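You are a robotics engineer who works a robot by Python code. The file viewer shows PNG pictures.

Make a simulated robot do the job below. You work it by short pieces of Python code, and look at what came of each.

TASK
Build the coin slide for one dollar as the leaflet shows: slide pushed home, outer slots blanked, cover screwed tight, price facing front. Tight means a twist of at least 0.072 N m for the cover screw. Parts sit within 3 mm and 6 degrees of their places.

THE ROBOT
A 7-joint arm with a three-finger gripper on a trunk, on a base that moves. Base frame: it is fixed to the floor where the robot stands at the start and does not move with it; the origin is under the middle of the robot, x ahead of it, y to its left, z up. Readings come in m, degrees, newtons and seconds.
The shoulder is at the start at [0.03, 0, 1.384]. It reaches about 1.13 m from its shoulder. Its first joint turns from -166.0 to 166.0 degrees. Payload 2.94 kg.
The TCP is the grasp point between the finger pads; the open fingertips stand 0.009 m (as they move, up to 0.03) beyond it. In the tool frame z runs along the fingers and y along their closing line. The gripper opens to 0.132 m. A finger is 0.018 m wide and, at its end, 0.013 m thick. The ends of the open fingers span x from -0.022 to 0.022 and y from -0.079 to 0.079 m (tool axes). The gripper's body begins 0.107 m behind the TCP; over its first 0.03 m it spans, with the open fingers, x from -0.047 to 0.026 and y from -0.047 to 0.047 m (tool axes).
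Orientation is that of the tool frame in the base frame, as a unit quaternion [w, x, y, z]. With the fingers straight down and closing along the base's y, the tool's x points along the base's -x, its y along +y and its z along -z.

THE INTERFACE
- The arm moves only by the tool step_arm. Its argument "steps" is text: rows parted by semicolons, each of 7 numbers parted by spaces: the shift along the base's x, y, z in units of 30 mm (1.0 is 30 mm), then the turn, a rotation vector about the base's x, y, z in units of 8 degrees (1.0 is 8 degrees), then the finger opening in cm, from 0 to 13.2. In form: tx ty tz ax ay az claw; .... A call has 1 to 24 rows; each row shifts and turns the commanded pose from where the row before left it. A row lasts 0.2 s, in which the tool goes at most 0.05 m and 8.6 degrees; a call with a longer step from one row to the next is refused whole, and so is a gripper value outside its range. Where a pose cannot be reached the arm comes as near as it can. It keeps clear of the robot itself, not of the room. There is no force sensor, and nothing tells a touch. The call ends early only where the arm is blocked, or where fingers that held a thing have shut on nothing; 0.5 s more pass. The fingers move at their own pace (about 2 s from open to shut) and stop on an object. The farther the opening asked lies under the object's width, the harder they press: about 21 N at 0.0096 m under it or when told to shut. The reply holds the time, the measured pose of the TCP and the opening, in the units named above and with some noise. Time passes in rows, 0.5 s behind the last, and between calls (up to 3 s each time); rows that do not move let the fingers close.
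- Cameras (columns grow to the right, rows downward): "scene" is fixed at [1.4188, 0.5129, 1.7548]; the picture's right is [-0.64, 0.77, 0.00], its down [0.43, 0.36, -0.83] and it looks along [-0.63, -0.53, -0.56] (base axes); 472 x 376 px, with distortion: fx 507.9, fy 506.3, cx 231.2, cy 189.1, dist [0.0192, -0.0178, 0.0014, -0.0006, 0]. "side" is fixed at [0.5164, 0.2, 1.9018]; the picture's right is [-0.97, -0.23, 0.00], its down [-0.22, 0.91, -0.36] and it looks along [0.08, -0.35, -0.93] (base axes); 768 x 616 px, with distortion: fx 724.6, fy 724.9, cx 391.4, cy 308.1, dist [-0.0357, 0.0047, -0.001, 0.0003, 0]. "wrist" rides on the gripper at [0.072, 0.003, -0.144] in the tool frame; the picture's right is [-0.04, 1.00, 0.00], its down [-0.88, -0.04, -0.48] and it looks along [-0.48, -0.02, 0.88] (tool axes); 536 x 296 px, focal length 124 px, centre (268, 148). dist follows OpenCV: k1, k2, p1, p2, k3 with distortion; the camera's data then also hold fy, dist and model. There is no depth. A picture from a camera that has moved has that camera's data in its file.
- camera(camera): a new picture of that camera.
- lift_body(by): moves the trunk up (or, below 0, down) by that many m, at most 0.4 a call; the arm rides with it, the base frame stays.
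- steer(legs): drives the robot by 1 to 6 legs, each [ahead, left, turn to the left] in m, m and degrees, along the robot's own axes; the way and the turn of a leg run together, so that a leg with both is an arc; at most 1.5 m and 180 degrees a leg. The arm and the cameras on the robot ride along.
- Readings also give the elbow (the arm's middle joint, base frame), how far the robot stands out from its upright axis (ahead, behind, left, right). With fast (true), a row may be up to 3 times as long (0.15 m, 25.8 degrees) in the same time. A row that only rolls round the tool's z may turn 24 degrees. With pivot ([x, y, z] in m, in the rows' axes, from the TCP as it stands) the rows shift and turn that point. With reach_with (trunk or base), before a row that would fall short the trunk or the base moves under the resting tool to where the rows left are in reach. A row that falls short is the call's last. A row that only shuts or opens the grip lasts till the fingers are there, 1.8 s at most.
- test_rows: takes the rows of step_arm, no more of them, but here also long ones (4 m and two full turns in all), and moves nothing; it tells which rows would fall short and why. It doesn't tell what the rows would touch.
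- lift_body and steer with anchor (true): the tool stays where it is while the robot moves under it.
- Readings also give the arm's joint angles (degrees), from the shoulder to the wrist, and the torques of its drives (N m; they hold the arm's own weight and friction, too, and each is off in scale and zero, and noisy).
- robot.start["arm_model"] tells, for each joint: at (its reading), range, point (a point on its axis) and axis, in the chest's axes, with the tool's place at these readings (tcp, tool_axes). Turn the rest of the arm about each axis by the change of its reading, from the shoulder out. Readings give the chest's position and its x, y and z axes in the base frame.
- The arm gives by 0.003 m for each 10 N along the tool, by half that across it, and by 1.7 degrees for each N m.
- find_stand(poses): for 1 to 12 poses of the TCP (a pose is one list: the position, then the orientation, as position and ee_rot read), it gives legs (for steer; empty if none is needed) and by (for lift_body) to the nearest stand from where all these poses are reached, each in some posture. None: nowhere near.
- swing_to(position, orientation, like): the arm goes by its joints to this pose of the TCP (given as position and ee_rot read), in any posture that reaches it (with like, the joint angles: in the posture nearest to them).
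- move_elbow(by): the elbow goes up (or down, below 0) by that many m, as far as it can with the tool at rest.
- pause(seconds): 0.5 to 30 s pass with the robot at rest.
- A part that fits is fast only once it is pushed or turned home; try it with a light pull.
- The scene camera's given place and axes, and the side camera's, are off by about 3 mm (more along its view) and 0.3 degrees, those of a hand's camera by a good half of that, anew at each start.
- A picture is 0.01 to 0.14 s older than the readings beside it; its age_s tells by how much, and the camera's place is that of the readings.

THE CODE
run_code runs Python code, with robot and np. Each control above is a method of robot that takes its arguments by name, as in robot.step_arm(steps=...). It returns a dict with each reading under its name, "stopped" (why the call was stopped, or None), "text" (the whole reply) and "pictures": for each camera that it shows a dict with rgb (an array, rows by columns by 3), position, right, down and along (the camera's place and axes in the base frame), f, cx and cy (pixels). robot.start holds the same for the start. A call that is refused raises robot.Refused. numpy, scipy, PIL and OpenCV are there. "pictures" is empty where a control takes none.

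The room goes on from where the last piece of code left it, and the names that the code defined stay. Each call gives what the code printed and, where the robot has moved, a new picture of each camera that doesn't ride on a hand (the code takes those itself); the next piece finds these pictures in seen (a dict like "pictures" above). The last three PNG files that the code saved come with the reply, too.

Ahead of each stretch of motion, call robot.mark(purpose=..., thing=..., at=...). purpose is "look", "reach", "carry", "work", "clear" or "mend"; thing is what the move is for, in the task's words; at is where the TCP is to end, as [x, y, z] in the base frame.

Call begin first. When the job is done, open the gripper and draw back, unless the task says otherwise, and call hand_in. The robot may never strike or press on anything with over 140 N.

Request:
begin()

```text
The code runs in /workdir/runs/start0.
t: 0.0
position: [0.3064, -0.4292, 1.1857]
ee_rot: [-0.001, 0.0, 1.0, 0.001]
gripper_width: 0.132
joint angles: [57.3, 10.3, 28.8, 101.9, 0.1, 38.9, -57.3]
joint torques: [0.39, -20.7, -17.97, -8.84, 0.23, 0.23, 0.02]
elbow: [0.1468, -0.1811, 1.7501]
trunk travel left (down, up): [-0.448, 0.092]
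robot x, y, heading: [-0.0014, -0.0012, 0.0]
stands out: [0.37, 0.27, 0.27, 0.517]
chest position: [0.0039, -0.0028, 1.3831]
chest axes: [[1.0, 0.0, -0.0026], [0.0, 1.0, 0.0023], [0.0026, -0.0023, 1.0]]
at 0 s; pictures: scene, side
```

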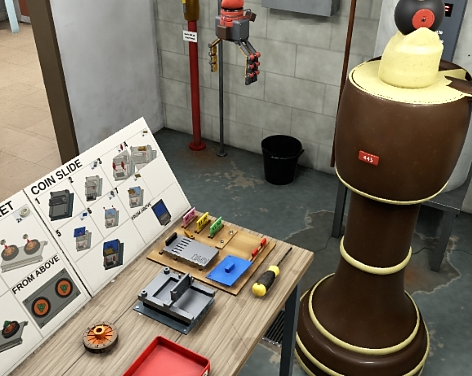

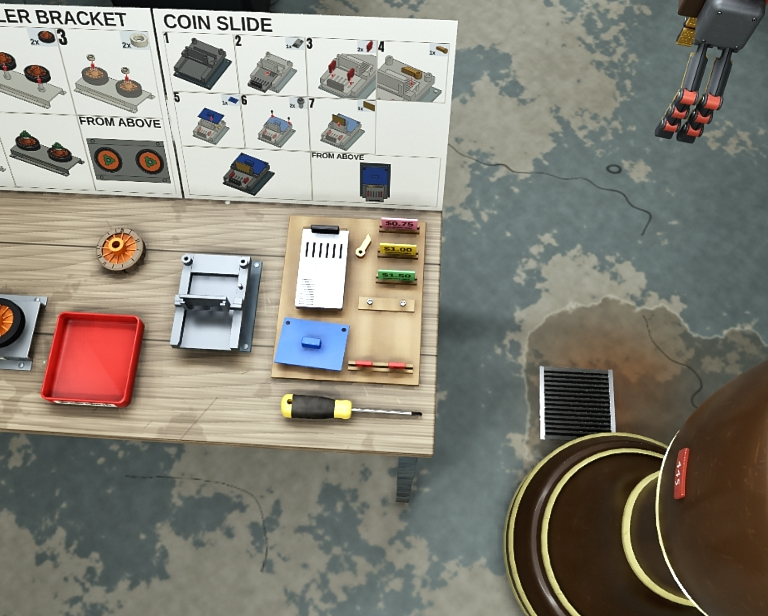

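```python
from PIL import Image
import cv2
print(robot.start.keys())
print(robot.start['arm_model'])
P=robot.start['pictures']
for k,v in P.items(): print(k,{a:b for a,b in v.items() if a!='rgb'}, v['rgb'].shape)
def crop(rgb,box,s,name):
    im=Image.fromarray(rgb).crop(box); im=im.resize((int(im.width*s),int(im.height*s)),Image.LANCZOS); im.save(name)
crop(P['side']['rgb'],(150,0,470,215),4.5,'a.png')
crop(P['side']['rgb'],(150,200,450,440),4.5,'b.png')
w=robot.camera(camera='wrist')
print(w['text'])
crop(w['pictures']['wrist']['rgb'],(0,0,536,296),2.5,'c.png')
```

```text
dict_keys(['stopped', 'text', 't', 'position', 'ee_rot', 'gripper_width', 'joint angles', 'joint torques', 'elbow', 'trunk travel left (down, up)', 'robot x, y, heading', 'stands out', 'chest position', 'chest axes', 'pictures', 'arm_model'])
{'at': [57.3, 10.35, 28.77, 101.85, 0.05, 38.93, -57.34], 'range': [[-164.0, 164.0], [-84.0, 118.0], [-26.0, 95.0], [2.0, 147.0], [-164.0, 164.0], [-115.0, 115.0], [-172.0, 172.0]], 'point': [[0.0269, 0.0027, -0.1769], [0.0264, 0.0031, 0.0011], [0.0476, -0.0302, 0.2212], [0.1408, -0.1757, 0.3691], [0.2034, -0.273, 0.293], [0.2995, -0.4223, 0.0756], [0.2998, -0.4225, 0.0056]], 'axis': [[0.0026, -0.0023, -1.0], [0.8415, 0.5403, 0.0009], [0.8415, 0.5403, 0.0009], [0.8415, 0.5403, 0.0009], [0.3423, -0.5317, -0.7747], [0.8419, 0.5397, 0.0015], [0.0041, -0.0035, -1.0]], 'slides': [False, False, False, False, False, False, False], 'tcp': [0.3006, -0.4232, -0.1924], 'tool_axes': [[-1.0, 0.0, -0.0041], [0.0, 1.0, -0.0035], [0.0041, -0.0035, -1.0]]}
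scene {'position': array([1.4188, 0.5129, 1.7548]), 'right': array([-0.6438,  0.7652,  0.    ]), 'down': array([ 0.4307,  0.3623, -0.8266]), 'along': array([-0.6325, -0.5321, -0.5628]), 'f': 507.9, 'cx': 231.2, 'cy': 189.1, 'fy': 506.3, 'dist': array([ 0.0192, -0.0178,  0.0014, -0.0006,  0.    ]), 'model': 'radial', 'age_s': 0.121} (376, 472, 3)
wrist {'position': array([ 0.236 , -0.425 ,  1.3321]), 'right': array([0.0427, 0.9991, 0.0012]), 'down': array([ 0.8795, -0.0382,  0.4744]), 'along': array([ 0.474 , -0.0191, -0.8803]), 'f': 124.4, 'cx': 268.0, 'cy': 148.0, 'age_s': 0.127} (296, 536, 3)
side {'position': array([0.5164, 0.2   , 1.9018]), 'right': array([-0.973 , -0.2307,  0.    ]), 'down': array([-0.2157,  0.9095, -0.3553]), 'along': array([ 0.082 , -0.3457, -0.9347]), 'f': 724.6, 'cx': 391.4, 'cy': 308.1, 'fy': 724.9, 'dist': array([-0.0357,  0.0047, -0.001 ,  0.0003,  0.    ]), 'model': 'radial', 'age_s': 0.131} (616, 768, 3)
taken
at 0 s; pictures: a.png, b.png, c.png
```

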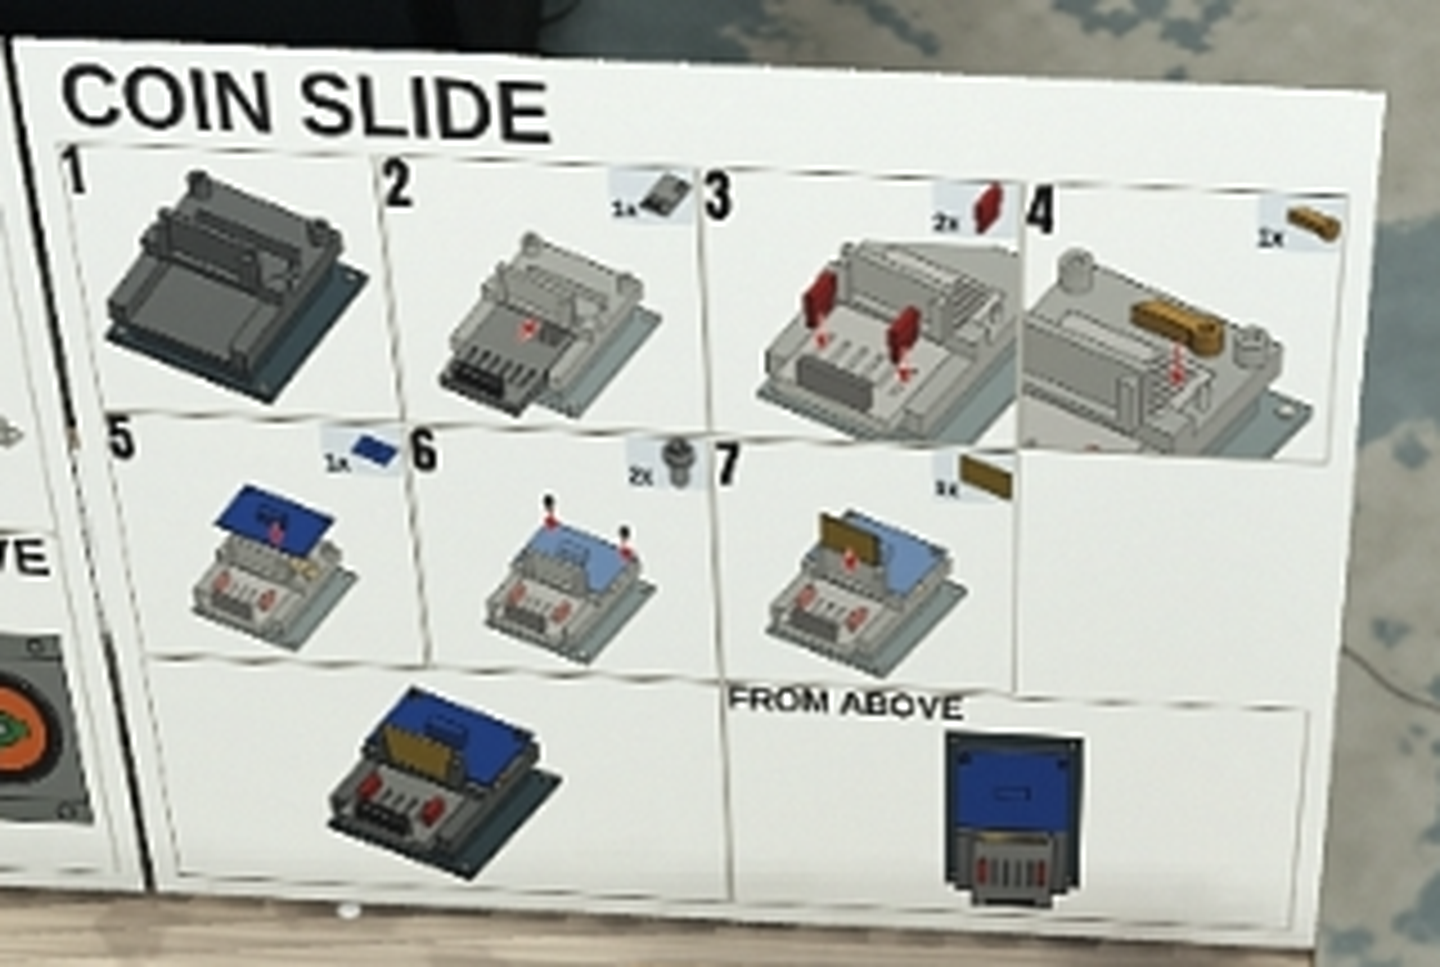

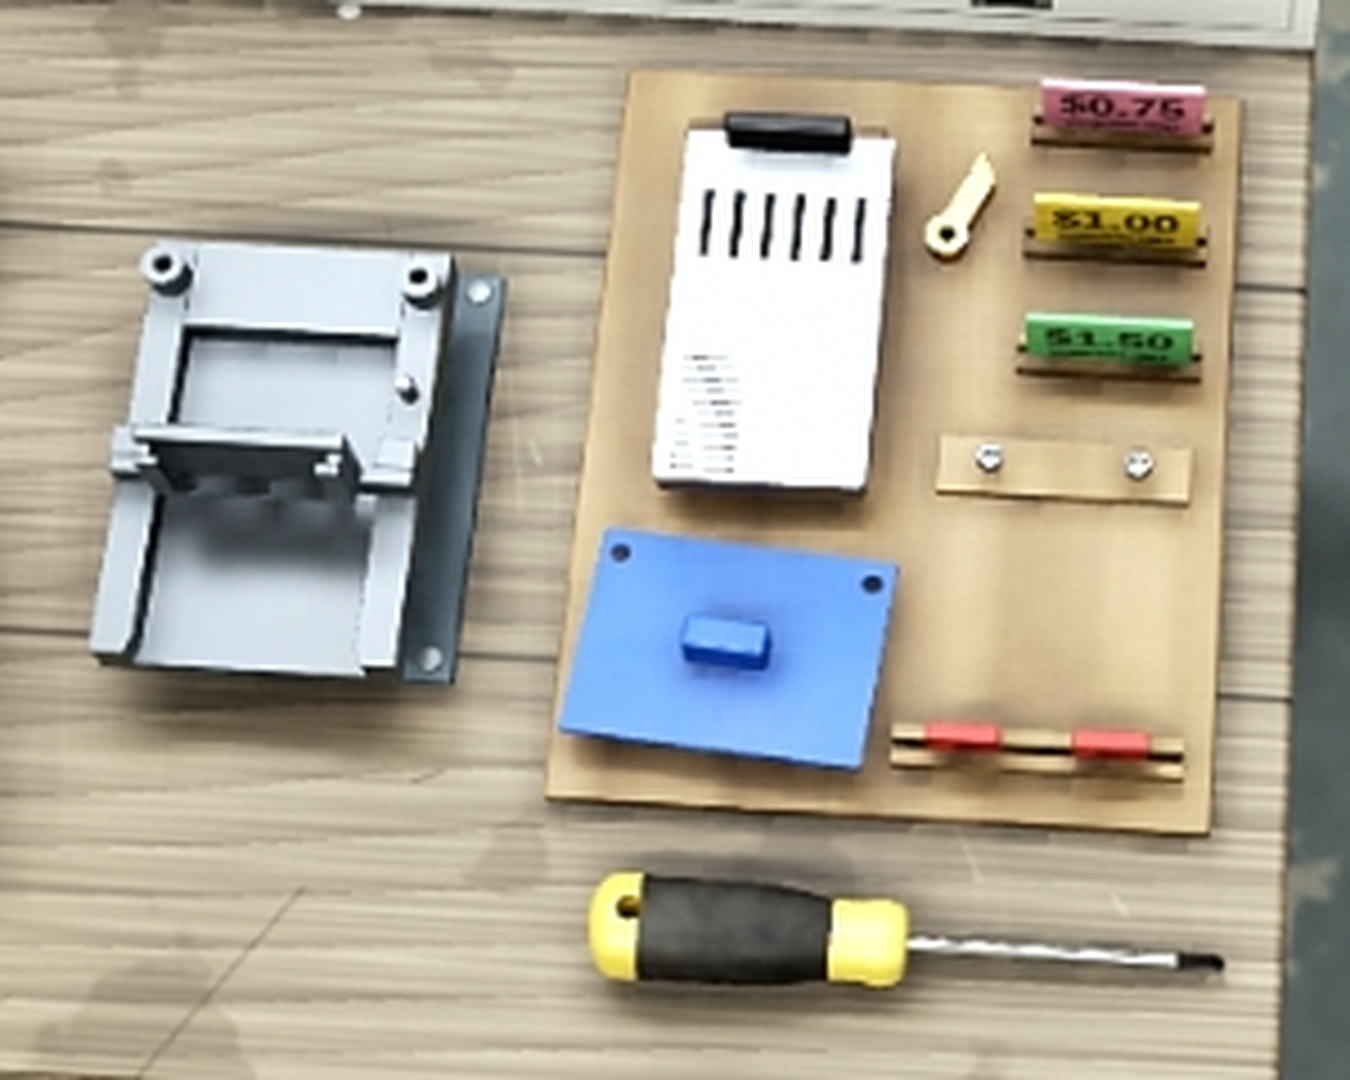

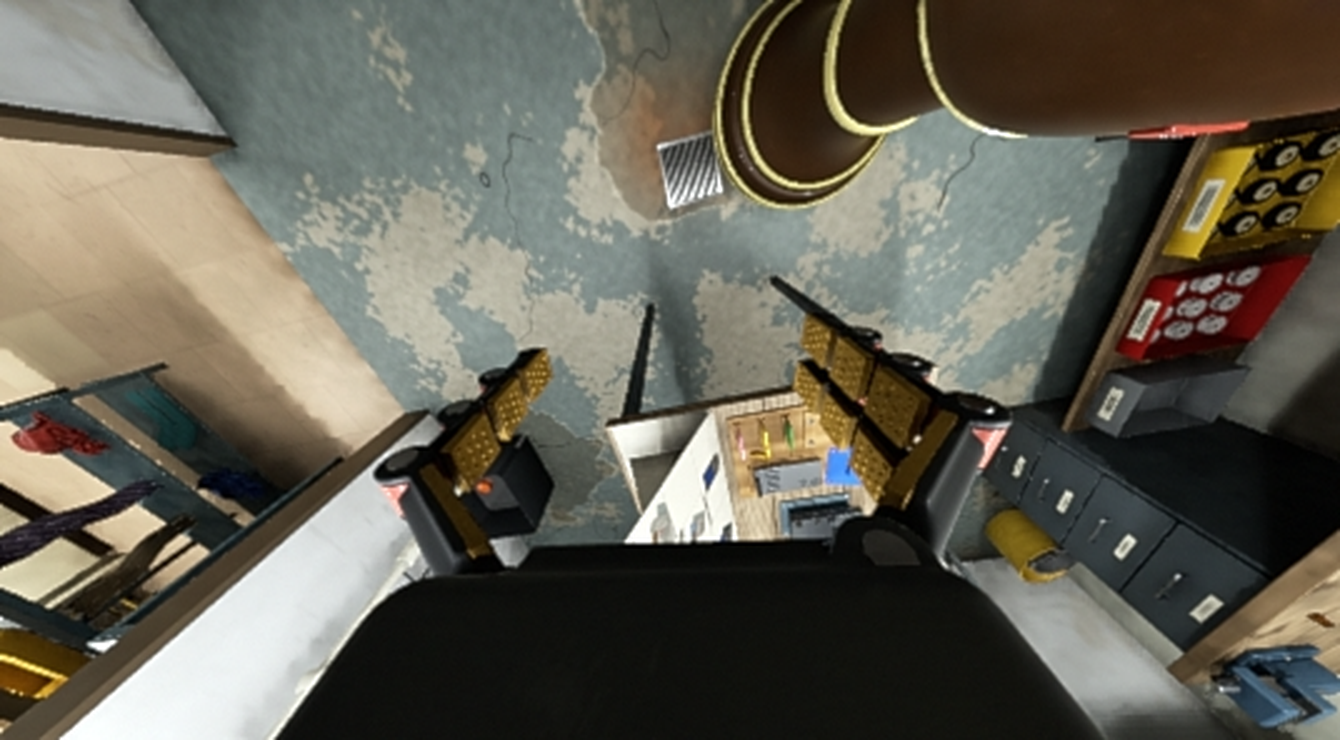

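```python
def grab(cam,n=6):
    acc=None
    for i in range(n):
        p=robot.camera(camera=cam)['pictures'][cam]
        acc=p['rgb'].astype(float) if acc is None else acc+p['rgb']
    p=dict(p); p['rgb']=np.clip(acc/n,0,255).round().astype(np.uint8)
    return p
S0=grab('side',10); C0=grab('scene',10)
print(robot.camera(camera='side')['text'])
def crop(rgb,box,s,name,meth=Image.BICUBIC):
    im=Image.fromarray(rgb).crop(box); im=im.resize((int(im.width*s),int(im.height*s)),meth); im.save(name)
crop(S0['rgb'],(160,30,310,100),10,'a.png')
crop(S0['rgb'],(300,30,450,110),10,'b.png')
crop(C0['rgb'],(20,110,200,290),7,'c.png')
```

```text
taken
at 0 s; pictures: a.png, b.png, c.png
```

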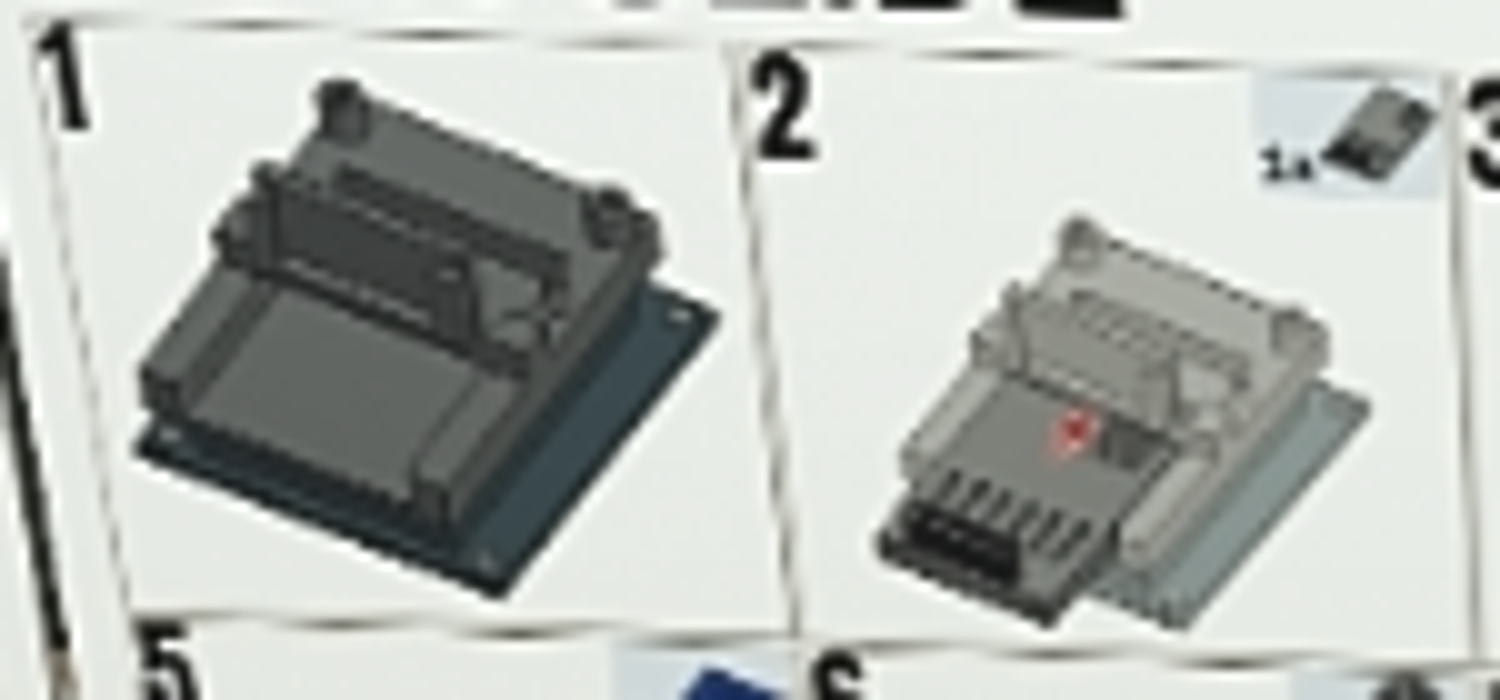

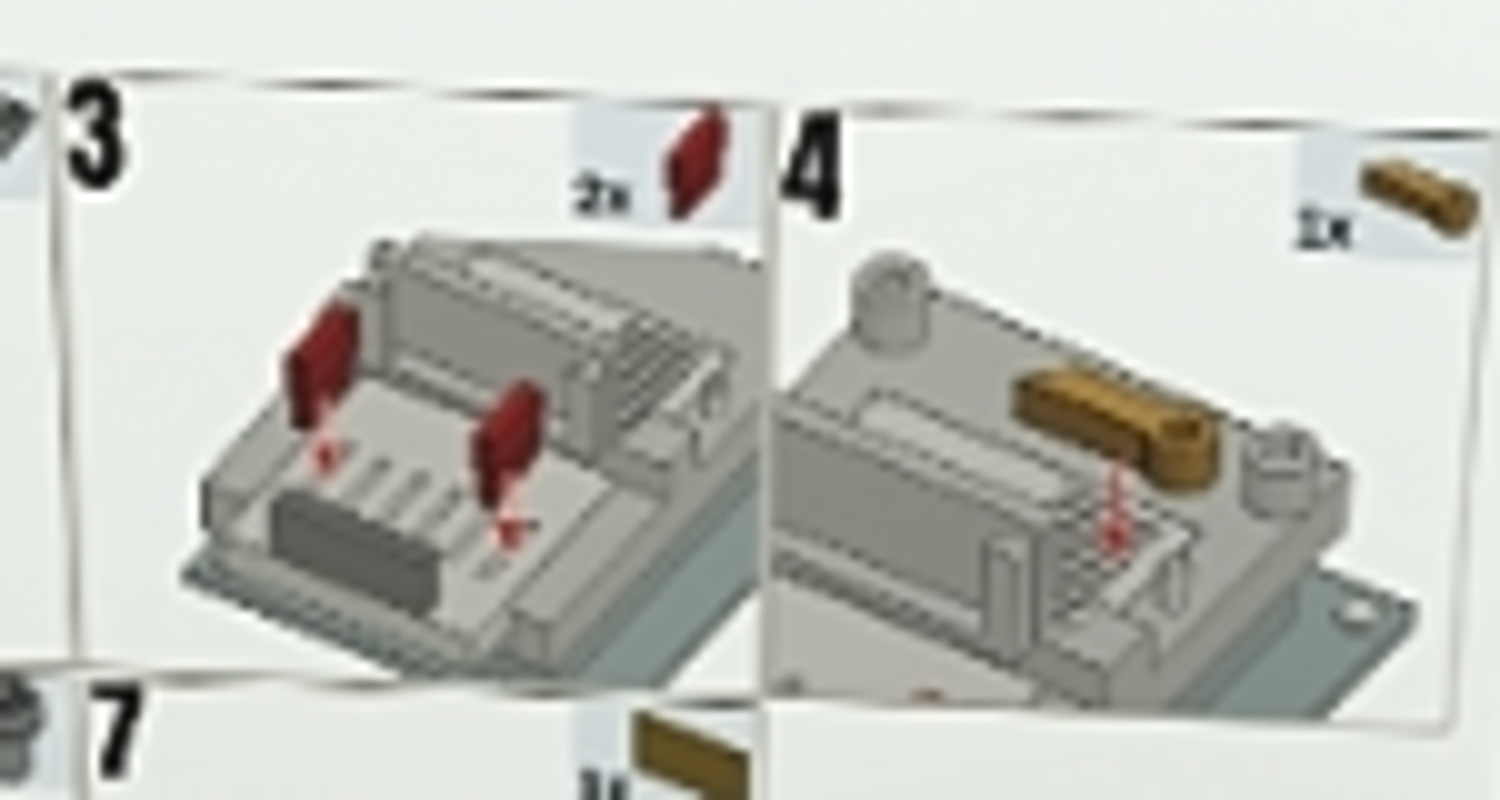

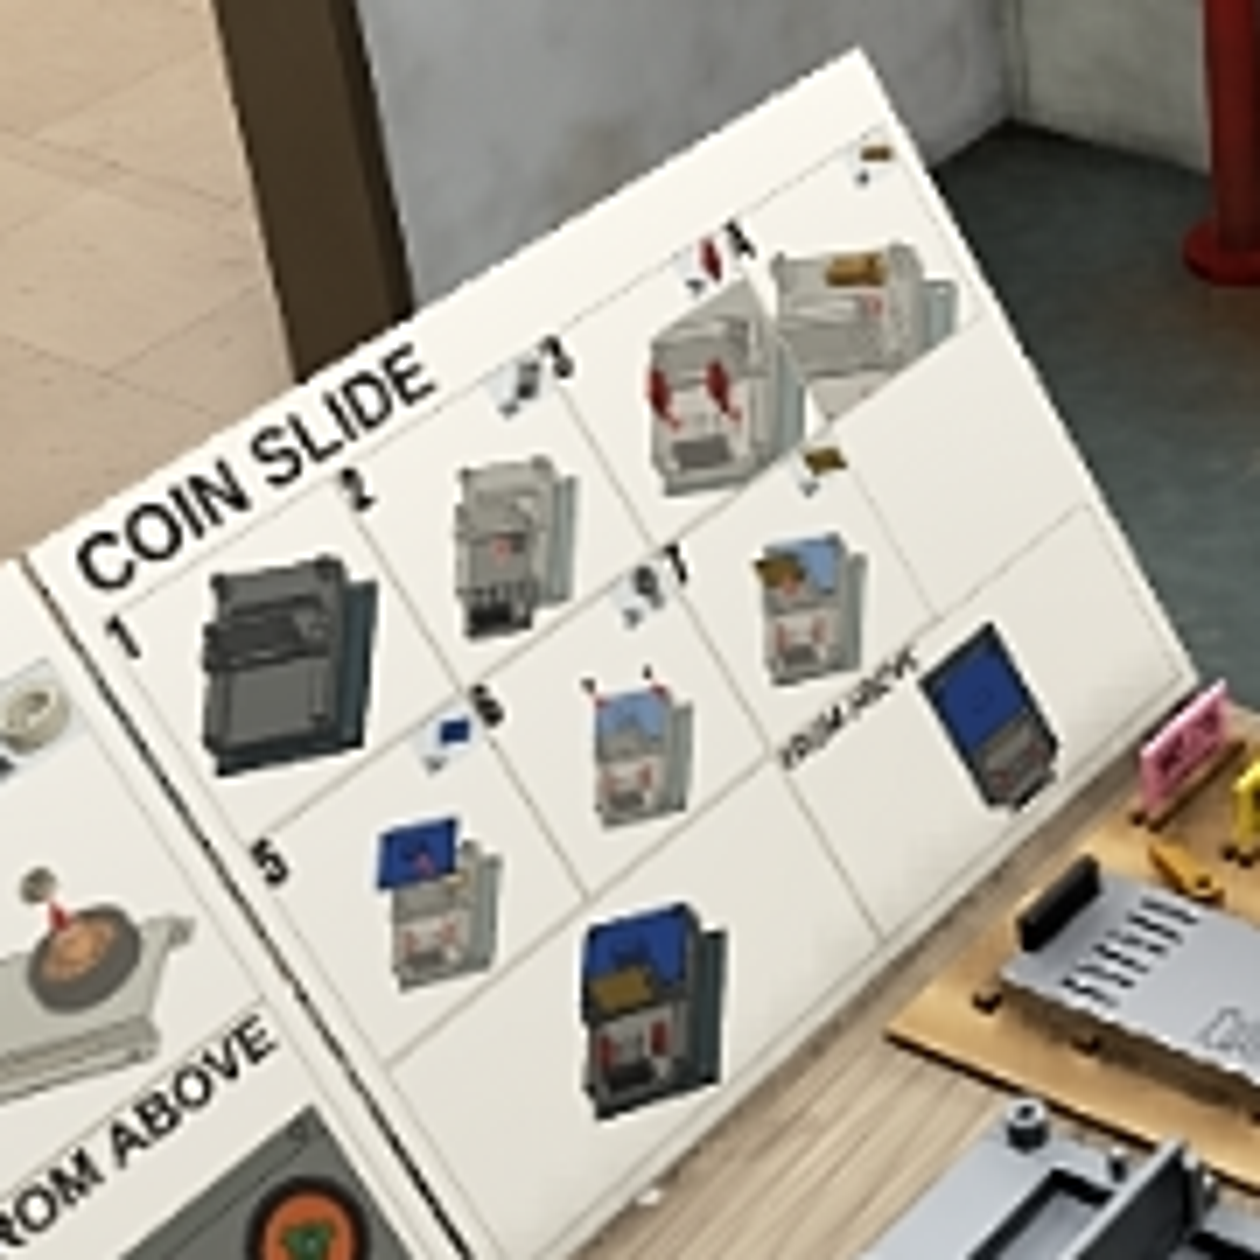

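```python
crop(C0['rgb'],(120,195,310,345),8,'a.png')
crop(S0['rgb'],(160,240,280,360),11,'b.png')
crop(S0['rgb'],(180,90,420,210),6.5,'c.png')
```

```text
at 0 s; pictures: a.png, b.png, c.png
```

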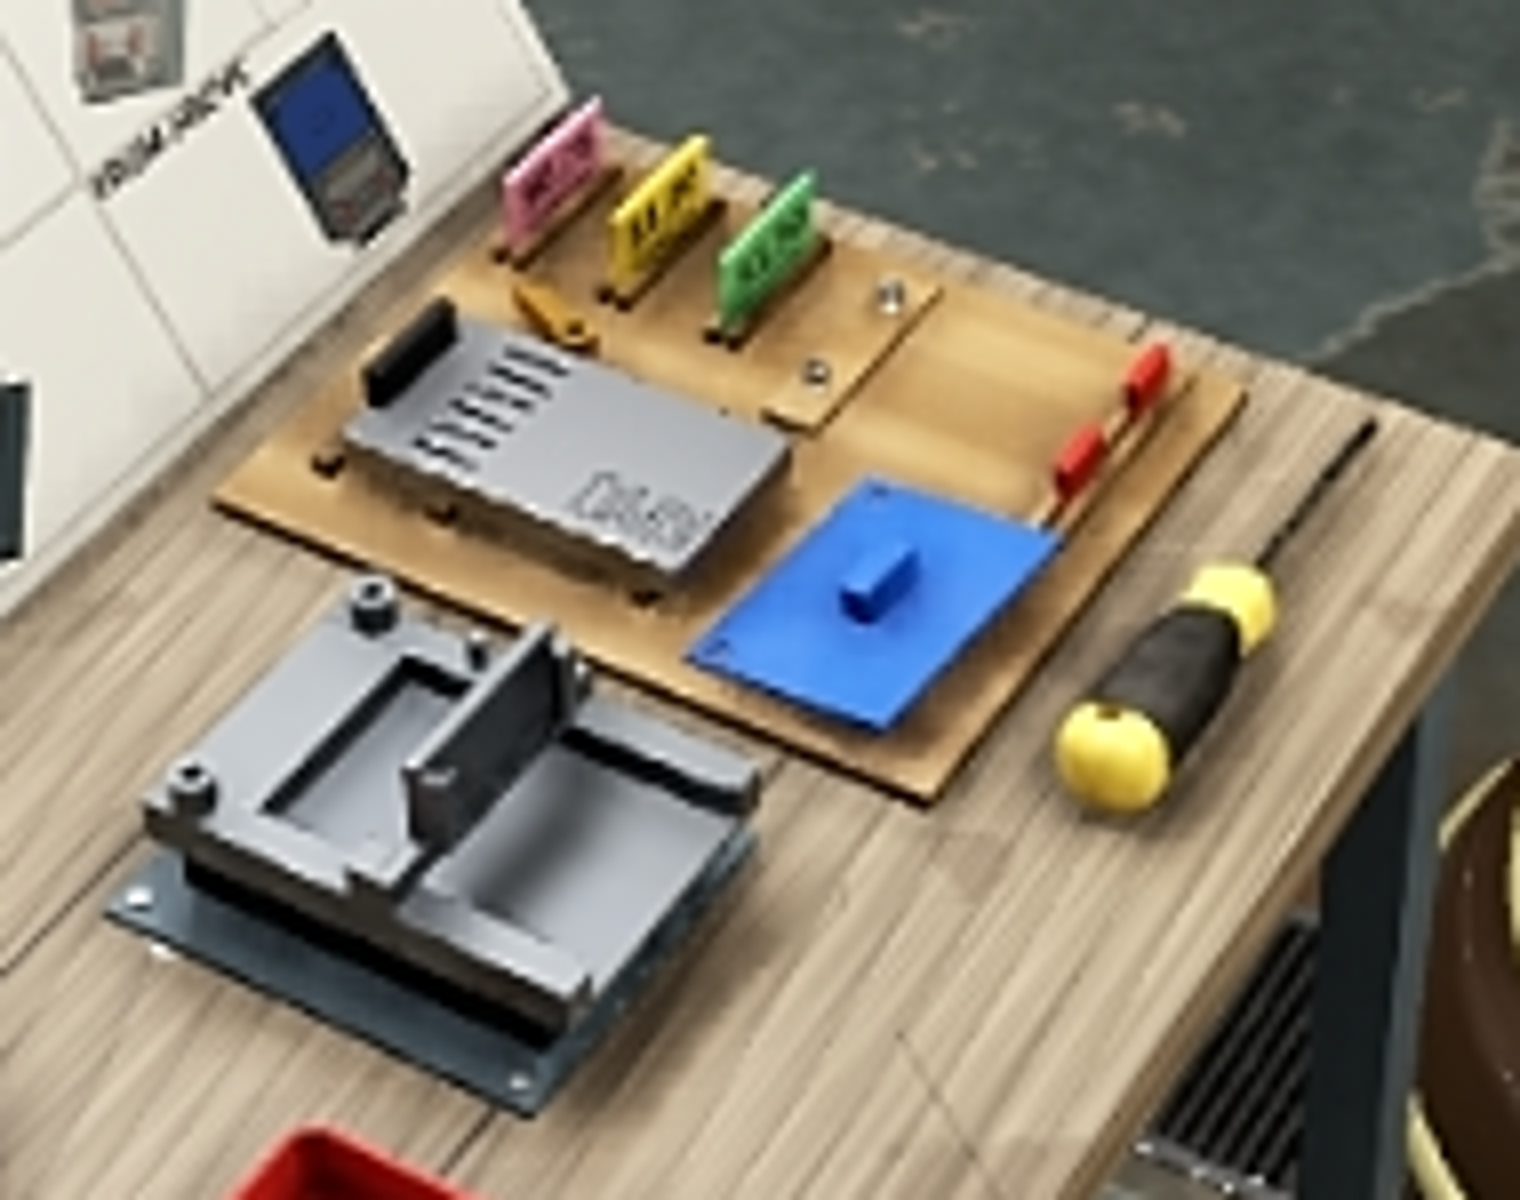

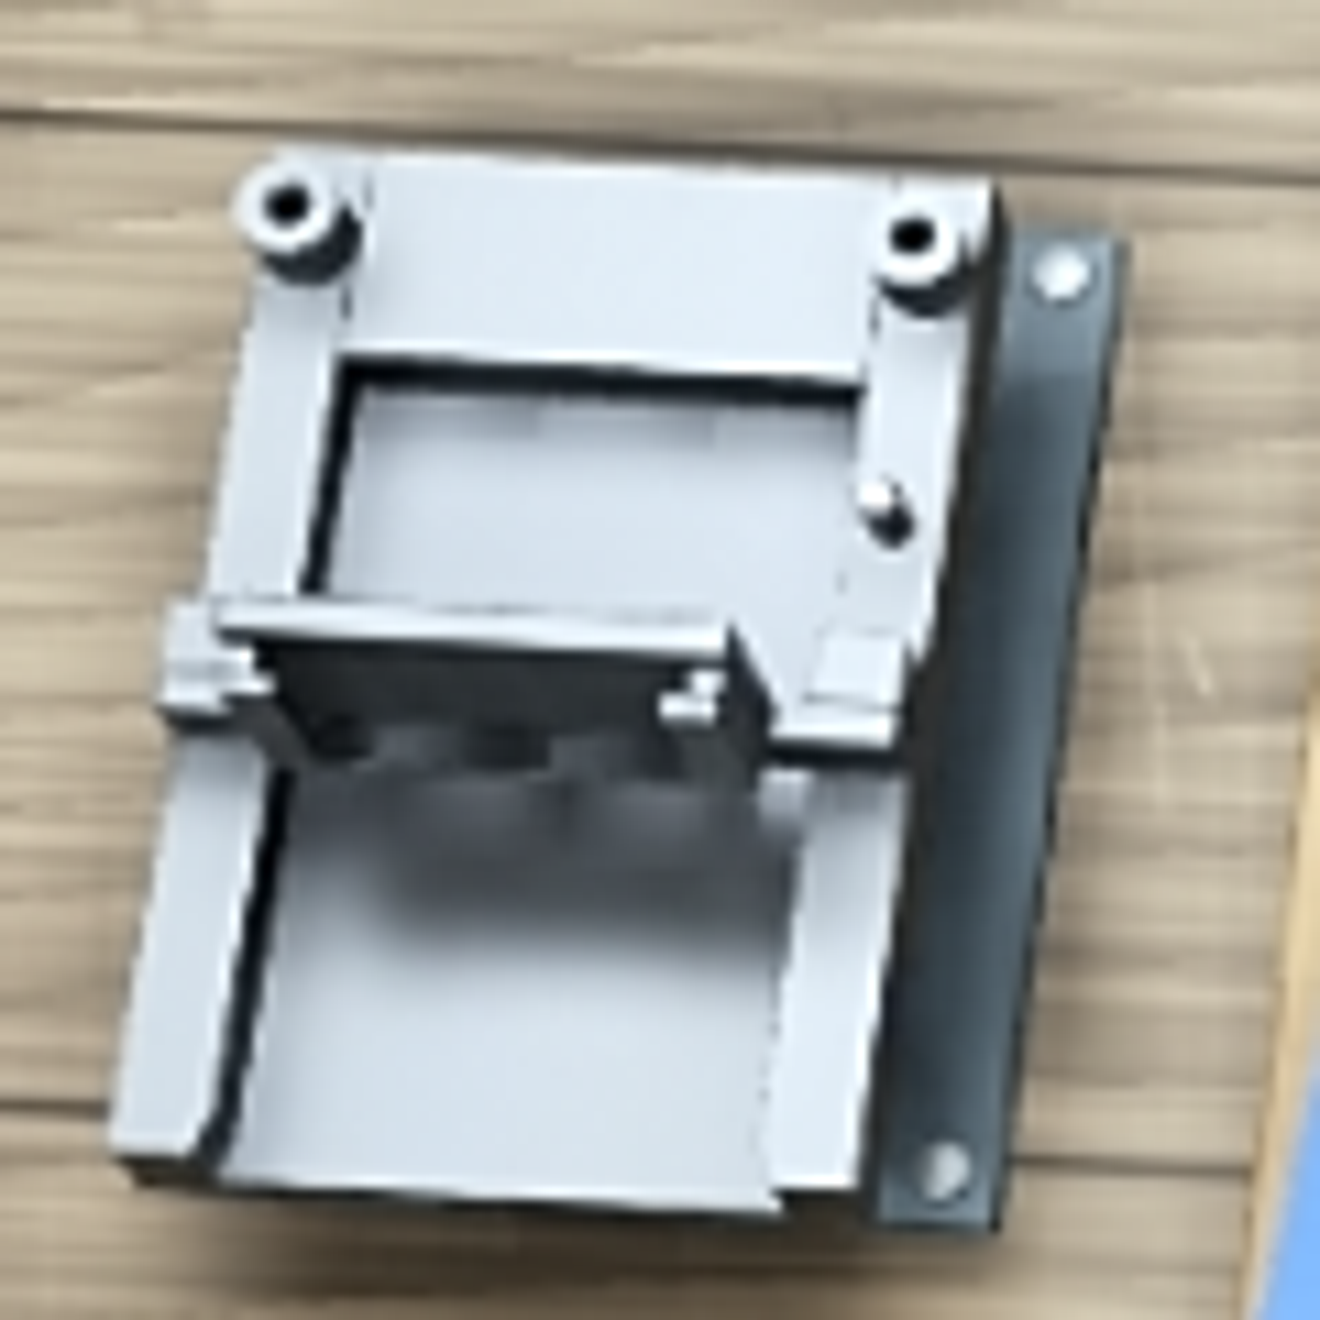

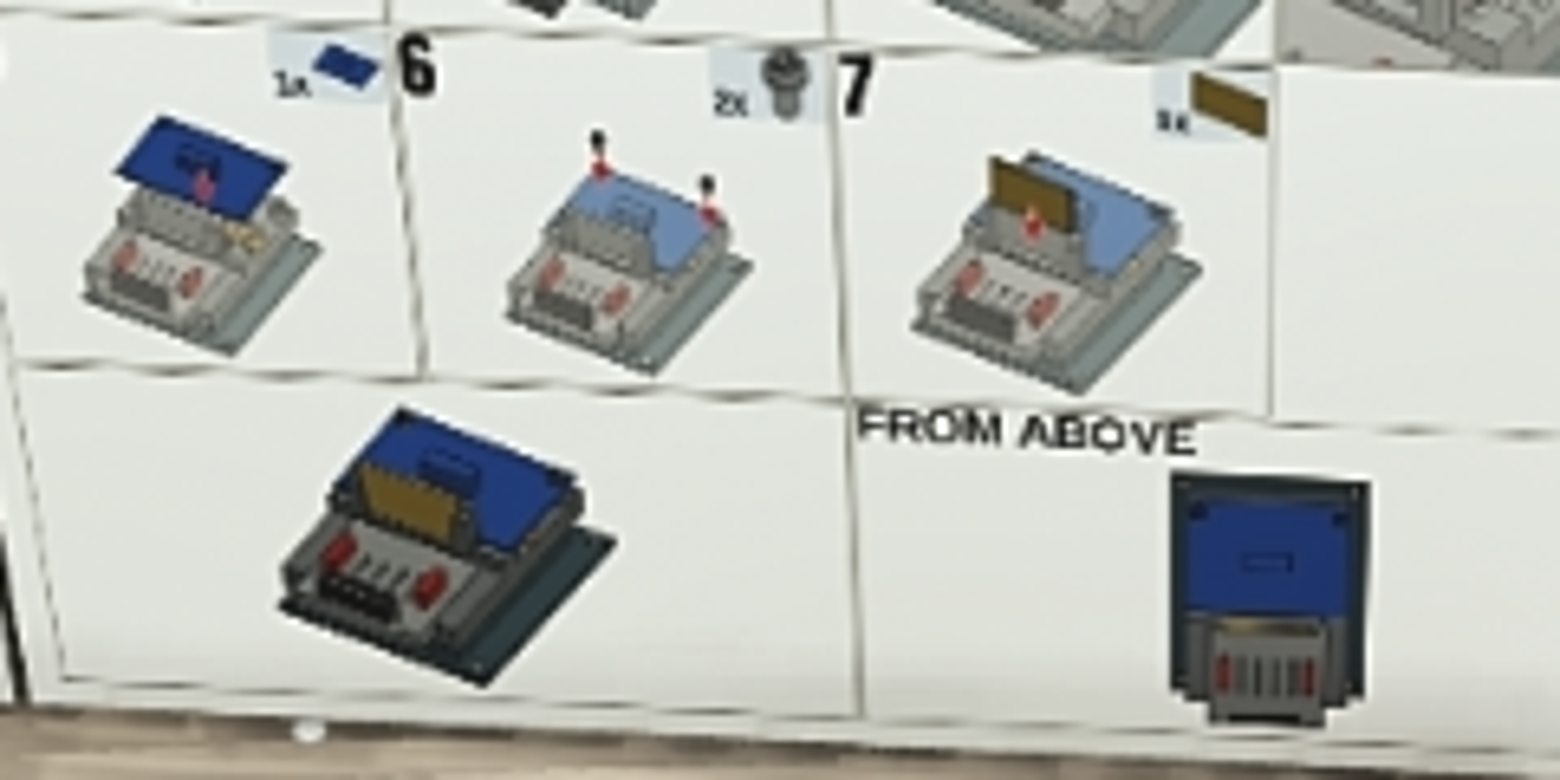

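```python
from scipy.spatial.transform import Rotation as Rot
from scipy.optimize import least_squares
np.set_printoptions(precision=4,suppress=True,linewidth=160)
def camR(c):
    R=np.array([c['right'],c['down'],c['along']],float)
    U,_,Vt=np.linalg.svd(R); return U@Vt
def proj(c,X):
    X=np.atleast_2d(np.array(X,float)); q=(X-np.array(c['position']))@camR(c).T
    x=q[:,0]/q[:,2]; y=q[:,1]/q[:,2]
    if 'dist' in c:
        k1,k2,p1,p2,k3=c['dist']; r2=x*x+y*y; d=1+k1*r2+k2*r2*r2+k3*r2**3
        x,y=x*d+2*p1*x*y+p2*(r2+2*x*x), y*d+p1*(r2+2*y*y)+2*p2*x*y
    return np.stack([c['f']*x+c['cx'],c.get('fy',c['f'])*y+c['cy']],1)
def ray(c,uv):
    xd=(uv[0]-c['cx'])/c['f']; yd=(uv[1]-c['cy'])/c.get('fy',c['f']); x,y=xd,yd
    if 'dist' in c:
        k1,k2,p1,p2,k3=c['dist']
        for i in range(10):
            r2=x*x+y*y; d=1+k1*r2+k2*r2*r2+k3*r2**3
            x,y=(xd-(2*p1*x*y+p2*(r2+2*x*x)))/d,(yd-(p1*(r2+2*y*y)+2*p2*x*y))/d
    v=camR(c).T@np.array([x,y,1]); return np.array(c['position'],float),v/np.linalg.norm(v)
def onz(c,uv,z):
    o,v=ray(c,uv); return o+v*(z-o[2])/v[2]
def tri(obs):
    A=np.zeros((3,3));b=np.zeros(3)
    for c,uv in obs:
        o,v=ray(c,uv);M=np.eye(3)-np.outer(v,v);A+=M;b+=M@o
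    X=np.linalg.solve(A,b)
    return X,[np.round(proj(c,X)[0]-uv,1) for c,uv in obs]
sb=lambda X,Y:(160+X/11,240+Y/11)
s4=lambda X,Y:(150+X/4.5,200+Y/4.5)
ca=lambda X,Y:(120+X/8,195+Y/8)
pts={'bossL':(sb(287,205),ca(190,778)),'bossR':(sb(912,235),ca(372,592)),'pin':(sb(877,497),ca(477,640)),
'railL_front_out':(sb(108,1150),ca(565,1005)),'wallL':(sb(218,618),ca(405,765)),'wallR':(sb(728,640),ca(545,625)),
'covL':(s4(620,552),ca(717,651)),'covR':(s4(872,583),ca(878,493)),'covFL':(s4(558,730),ca(885,727)),
'scr1':(s4(989,457),ca(815,370)),'scr2':(s4(1138,464),ca(890,293)),
'boardFL':(s4(546,797),ca(930,797)),'boardFR':(s4(1209,832),ca(1246,387)),'boardBL':(s4(629,71),ca(212,495)),
'slideFL':(s4(653,481),ca(668,575)),'slideFR':(s4(866,490),ca(792,440)),'slideBL':(s4(688,130),ca(340,432)),
'pawlhole':(s4(946,233),ca(574,330)),'tip':(s4(1224,963),ca(1375,422)),
'yelL':(s4(1035,197),ca(612,215)),'yelR':(s4(1200,204),ca(705,138)),
'red1L':(s4(926,730),ca(1058,465)),'red2R':(s4(1150,738),ca(1165,343))}
for k,(a,b) in pts.items(): print(k,*tri([(S0,a),(C0,b)]))
```

```text
bossL [ 0.9197 -0.1685  0.9147] [array([0.3, 1.8]), array([-1. , -0.6])]
bossR [ 0.8346 -0.1832  0.916 ] [array([0.3, 1.9]), array([-1. , -0.6])]
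pin [ 0.8281 -0.1458  0.9146] [array([0.3, 1.9]), array([-1. , -0.6])]
railL_front_out [ 0.9034 -0.038   0.9015] [array([0.2, 1.7]), array([-1. , -0.5])]
wallL [ 0.8971 -0.1004  0.9458] [array([0.1, 0.9]), array([-0.5, -0.3])]
wallR [ 0.8318 -0.1123  0.9437] [array([0.3, 1.7]), array([-1. , -0.5])]
covL [ 0.7529 -0.1199  0.8703] [array([0.2, 1.7]), array([-0.9, -0.5])]
covR [ 0.6672 -0.1278  0.8723] [array([0.3, 2. ]), array([-1. , -0.5])]
covFL [ 0.7528 -0.0524  0.8812] [array([0.2, 1.9]), array([-1. , -0.5])]
scr1 [ 0.6394 -0.1785  0.8786] [array([0.3, 1.8]), array([-0.9, -0.5])]
scr2 [ 0.59   -0.1879  0.8762] [array([0.3, 2.1]), array([-1.1, -0.5])]
boardFL [ 0.7539 -0.0337  0.8649] [array([0.2, 1.7]), array([-1. , -0.5])]
boardFR [ 0.5395 -0.073   0.8636] [array([0.2, 1.7]), array([-0.9, -0.4])]
boardBL [ 0.8016 -0.2969  0.8664] [array([0.3, 1.7]), array([-0.9, -0.5])]
slideFL [ 0.7468 -0.1441  0.8826] [array([0.1, 0.9]), array([-0.5, -0.3])]
slideFR [ 0.676  -0.1559  0.8846] [array([0.2, 1.4]), array([-0.8, -0.4])]
slideBL [ 0.7692 -0.269   0.8875] [array([0.3, 1.9]), array([-1. , -0.6])]
pawlhole [ 0.6741 -0.2564  0.8766] [array([0.3, 1.9]), array([-0.9, -0.5])]
tip [ 0.5251 -0.0312  0.8621] [array([0.3, 2.2]), array([-1.2, -0.5])]
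yelL [ 0.6441 -0.2649  0.9034] [array([0.2, 1.5]), array([-0.7, -0.4])]
yelR [ 0.5887 -0.2747  0.9008] [array([0.4, 2.7]), array([-1.3, -0.7])]
red1L [ 0.6353 -0.0784  0.8902] [array([0.2, 1.4]), array([-0.7, -0.3])]
red2R [ 0.5639 -0.0912  0.8892] [array([0.3, 2.5]), array([-1.2, -0.6])]
at 0 s; pictures: none, as the robot has not moved
```

```python
W0=grab('wrist',8)
a=Image.fromarray(C0['rgb']).crop((195,0,275,100)).resize((800,1000),Image.BICUBIC)
b=Image.fromarray(S0['rgb']).crop((645,0,768,150)).resize((820,1000),Image.BICUBIC)
im=Image.new('RGB',(1620,1000)); im.paste(a,(0,0)); im.paste(b,(800,0)); im.save('a.png')
crop(W0['rgb'],(130,90,420,250),5.5,'b.png')
crop(S0['rgb'],(340,205,430,385),8,'c.png')
```

```text
at 0 s; pictures: a.png, b.png, c.png
```

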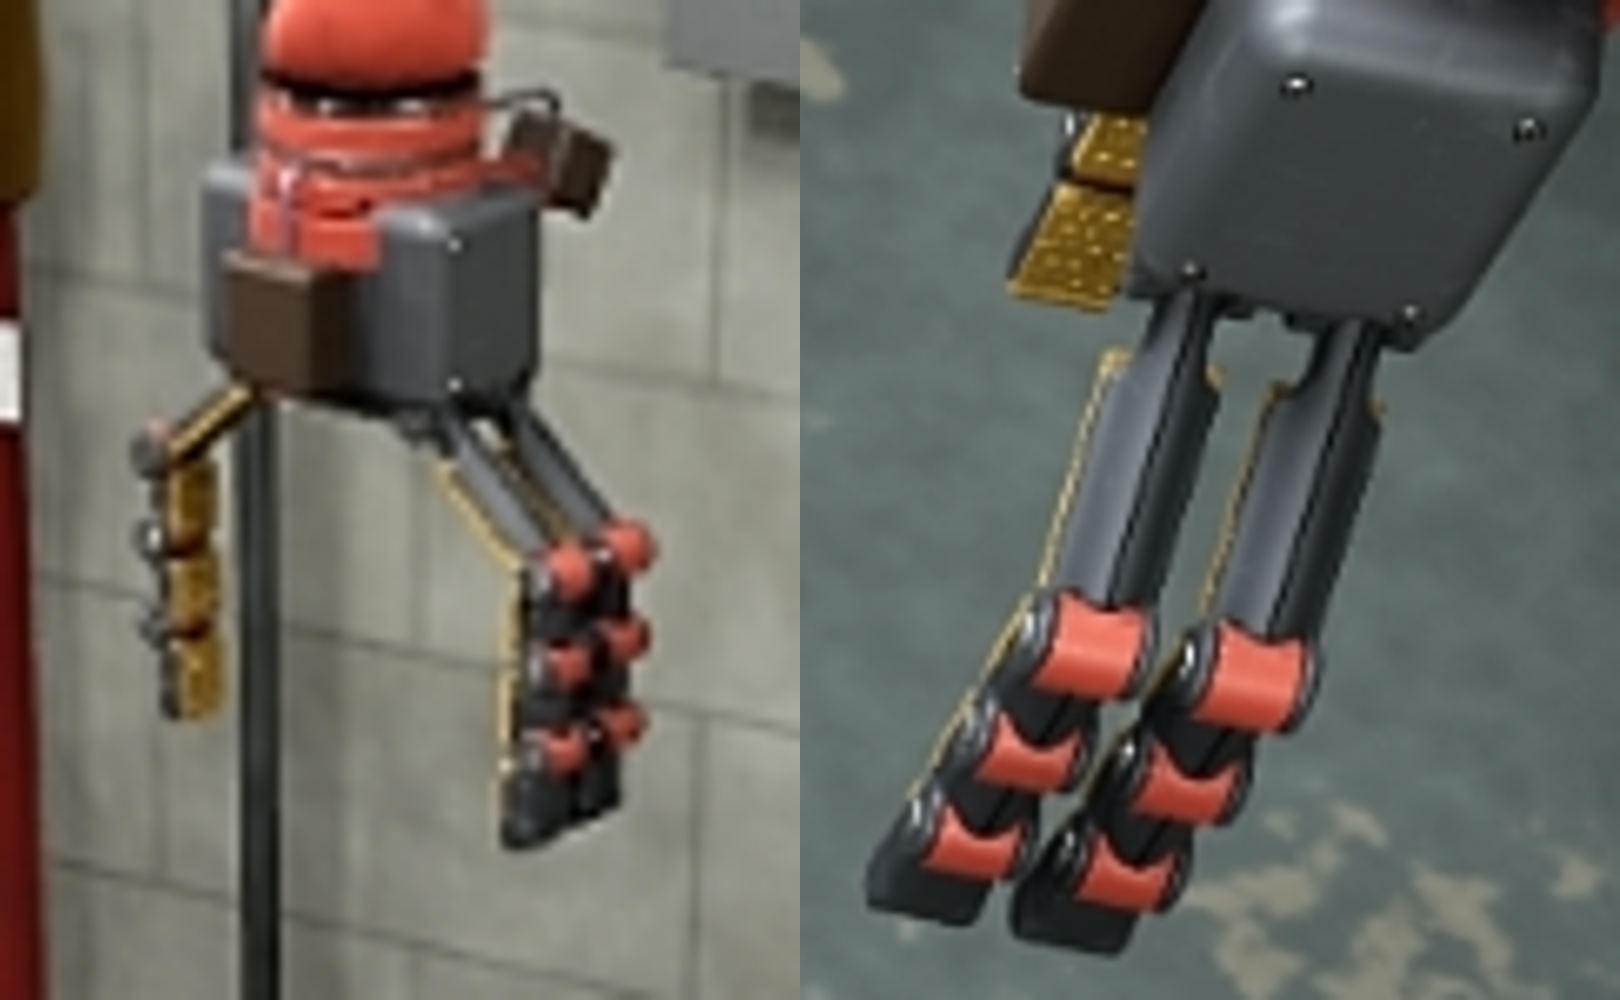

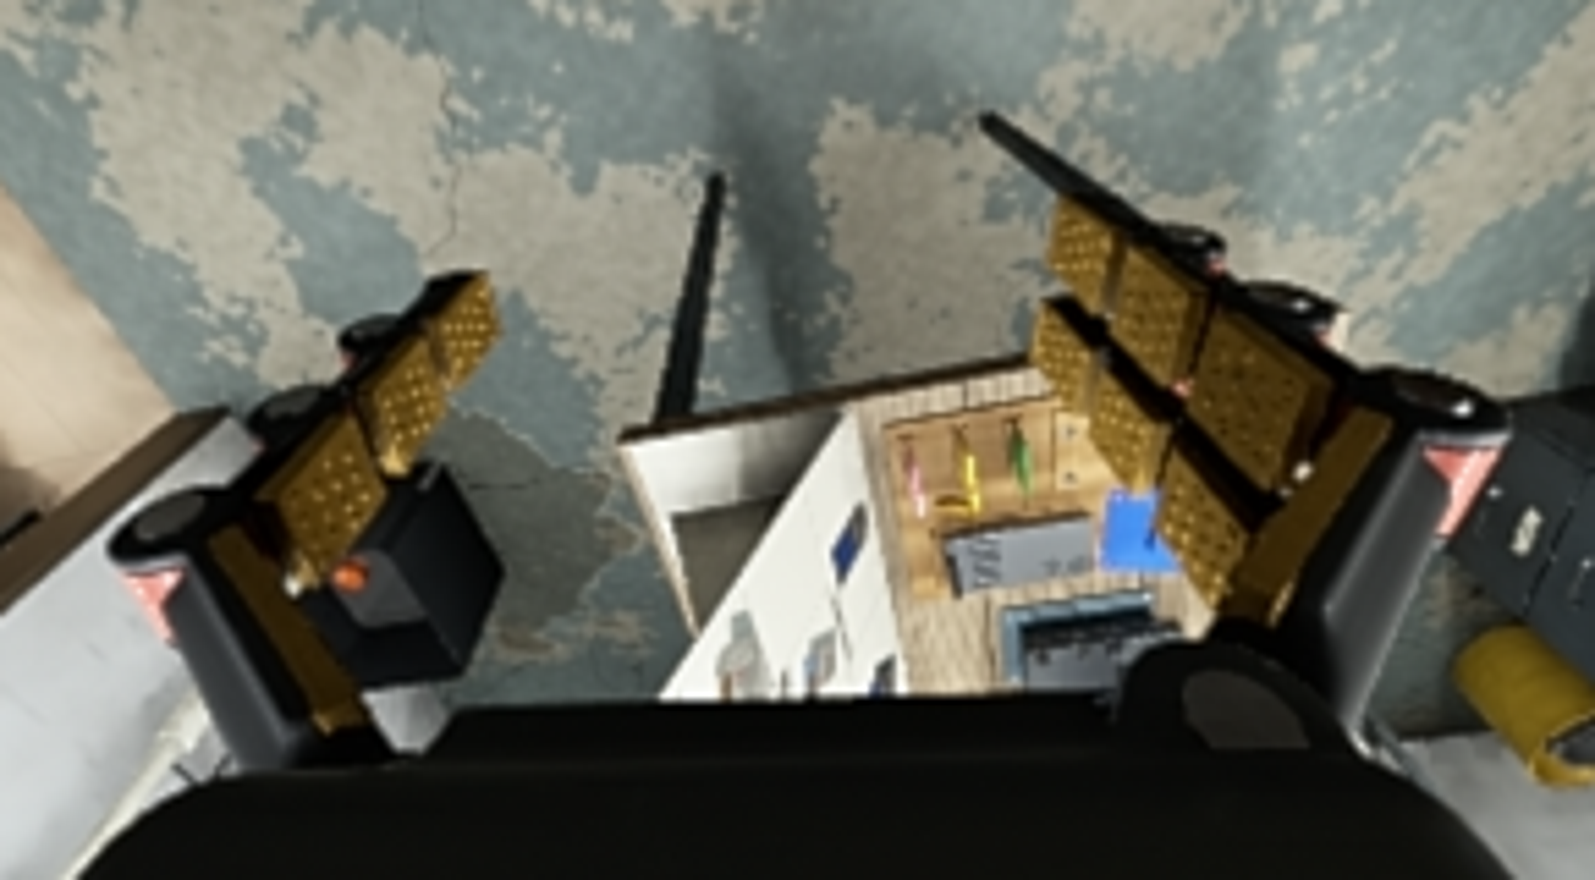

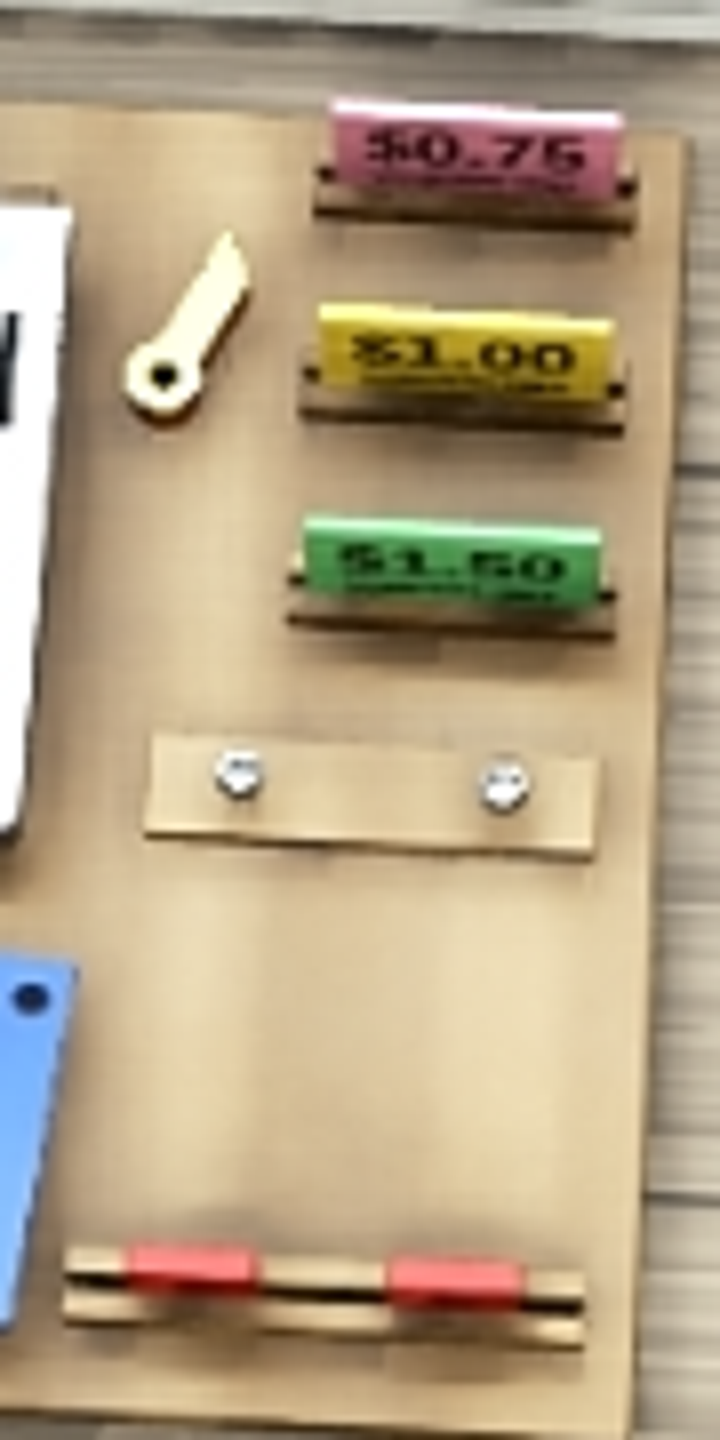

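```python
r=robot.camera(camera='wrist'); print({k:v for k,v in r.items() if k!='pictures'})
for i in range(5):
    r=robot.camera(camera='wrist'); p=r['pictures']['wrist']; print(p['position'],p['right'],p['along'],r.get('position'),r.get('joint torques'))
PHI=np.radians(10.3)
EA=np.array([np.cos(PHI),np.sin(PHI),0]);EB=np.array([-np.sin(PHI),np.cos(PHI),0]);EZ=np.array([0,0,1.])
def toT(X): X=np.array(X); return np.stack([X@EA,X@EB,X@EZ],-1)
def frT(a,b,z): return a*EA+b*EB+z*EZ
for k,(a,b) in pts.items(): print(k,toT(tri([(S0,a),(C0,b)])[0]))
import inspect
print([m for m in dir(robot) if not m.startswith('_')])
```

```text
{'stopped': None, 'text': 'taken', 'taken': ''}
[ 0.236  -0.425   1.3321] [0.0427 0.9991 0.0012] [ 0.474  -0.0191 -0.8803] None None
[ 0.236  -0.425   1.3321] [0.0427 0.9991 0.0012] [ 0.474  -0.0191 -0.8803] None None
[ 0.236  -0.425   1.3321] [0.0427 0.9991 0.0012] [ 0.474  -0.0191 -0.8803] None None
[ 0.236  -0.425   1.3321] [0.0427 0.9991 0.0012] [ 0.474  -0.0191 -0.8803] None None
[ 0.236  -0.425   1.3321] [0.0427 0.9991 0.0012] [ 0.474  -0.0191 -0.8803] None None
bossL [ 0.8747 -0.3302  0.9147]
bossR [ 0.7884 -0.3295  0.916 ]
pin [ 0.7887 -0.2916  0.9146]
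railL_front_out [ 0.8821 -0.1989  0.9015]
wallL [ 0.8647 -0.2591  0.9458]
wallR [ 0.7983 -0.2592  0.9437]
covL [ 0.7193 -0.2526  0.8703]
covR [ 0.6336 -0.245   0.8723]
covFL [ 0.7313 -0.1862  0.8812]
scr1 [ 0.5972 -0.2899  0.8786]
scr2 [ 0.5469 -0.2904  0.8762]
boardFL [ 0.7358 -0.168   0.8649]
boardFR [ 0.5178 -0.1683  0.8636]
boardBL [ 0.7356 -0.4354  0.8664]
slideFL [ 0.709  -0.2753  0.8826]
slideFR [ 0.6372 -0.2742  0.8846]
slideBL [ 0.7087 -0.4022  0.8875]
pawlhole [ 0.6174 -0.3728  0.8766]
tip [ 0.511  -0.1246  0.8621]
yelL [ 0.5864 -0.3758  0.9034]
yelR [ 0.5301 -0.3755  0.9008]
red1L [ 0.6111 -0.1908  0.8902]
red2R [ 0.5385 -0.1906  0.8892]
['Refused', 'start']
at 0 s; pictures: none, as the robot has not moved
```

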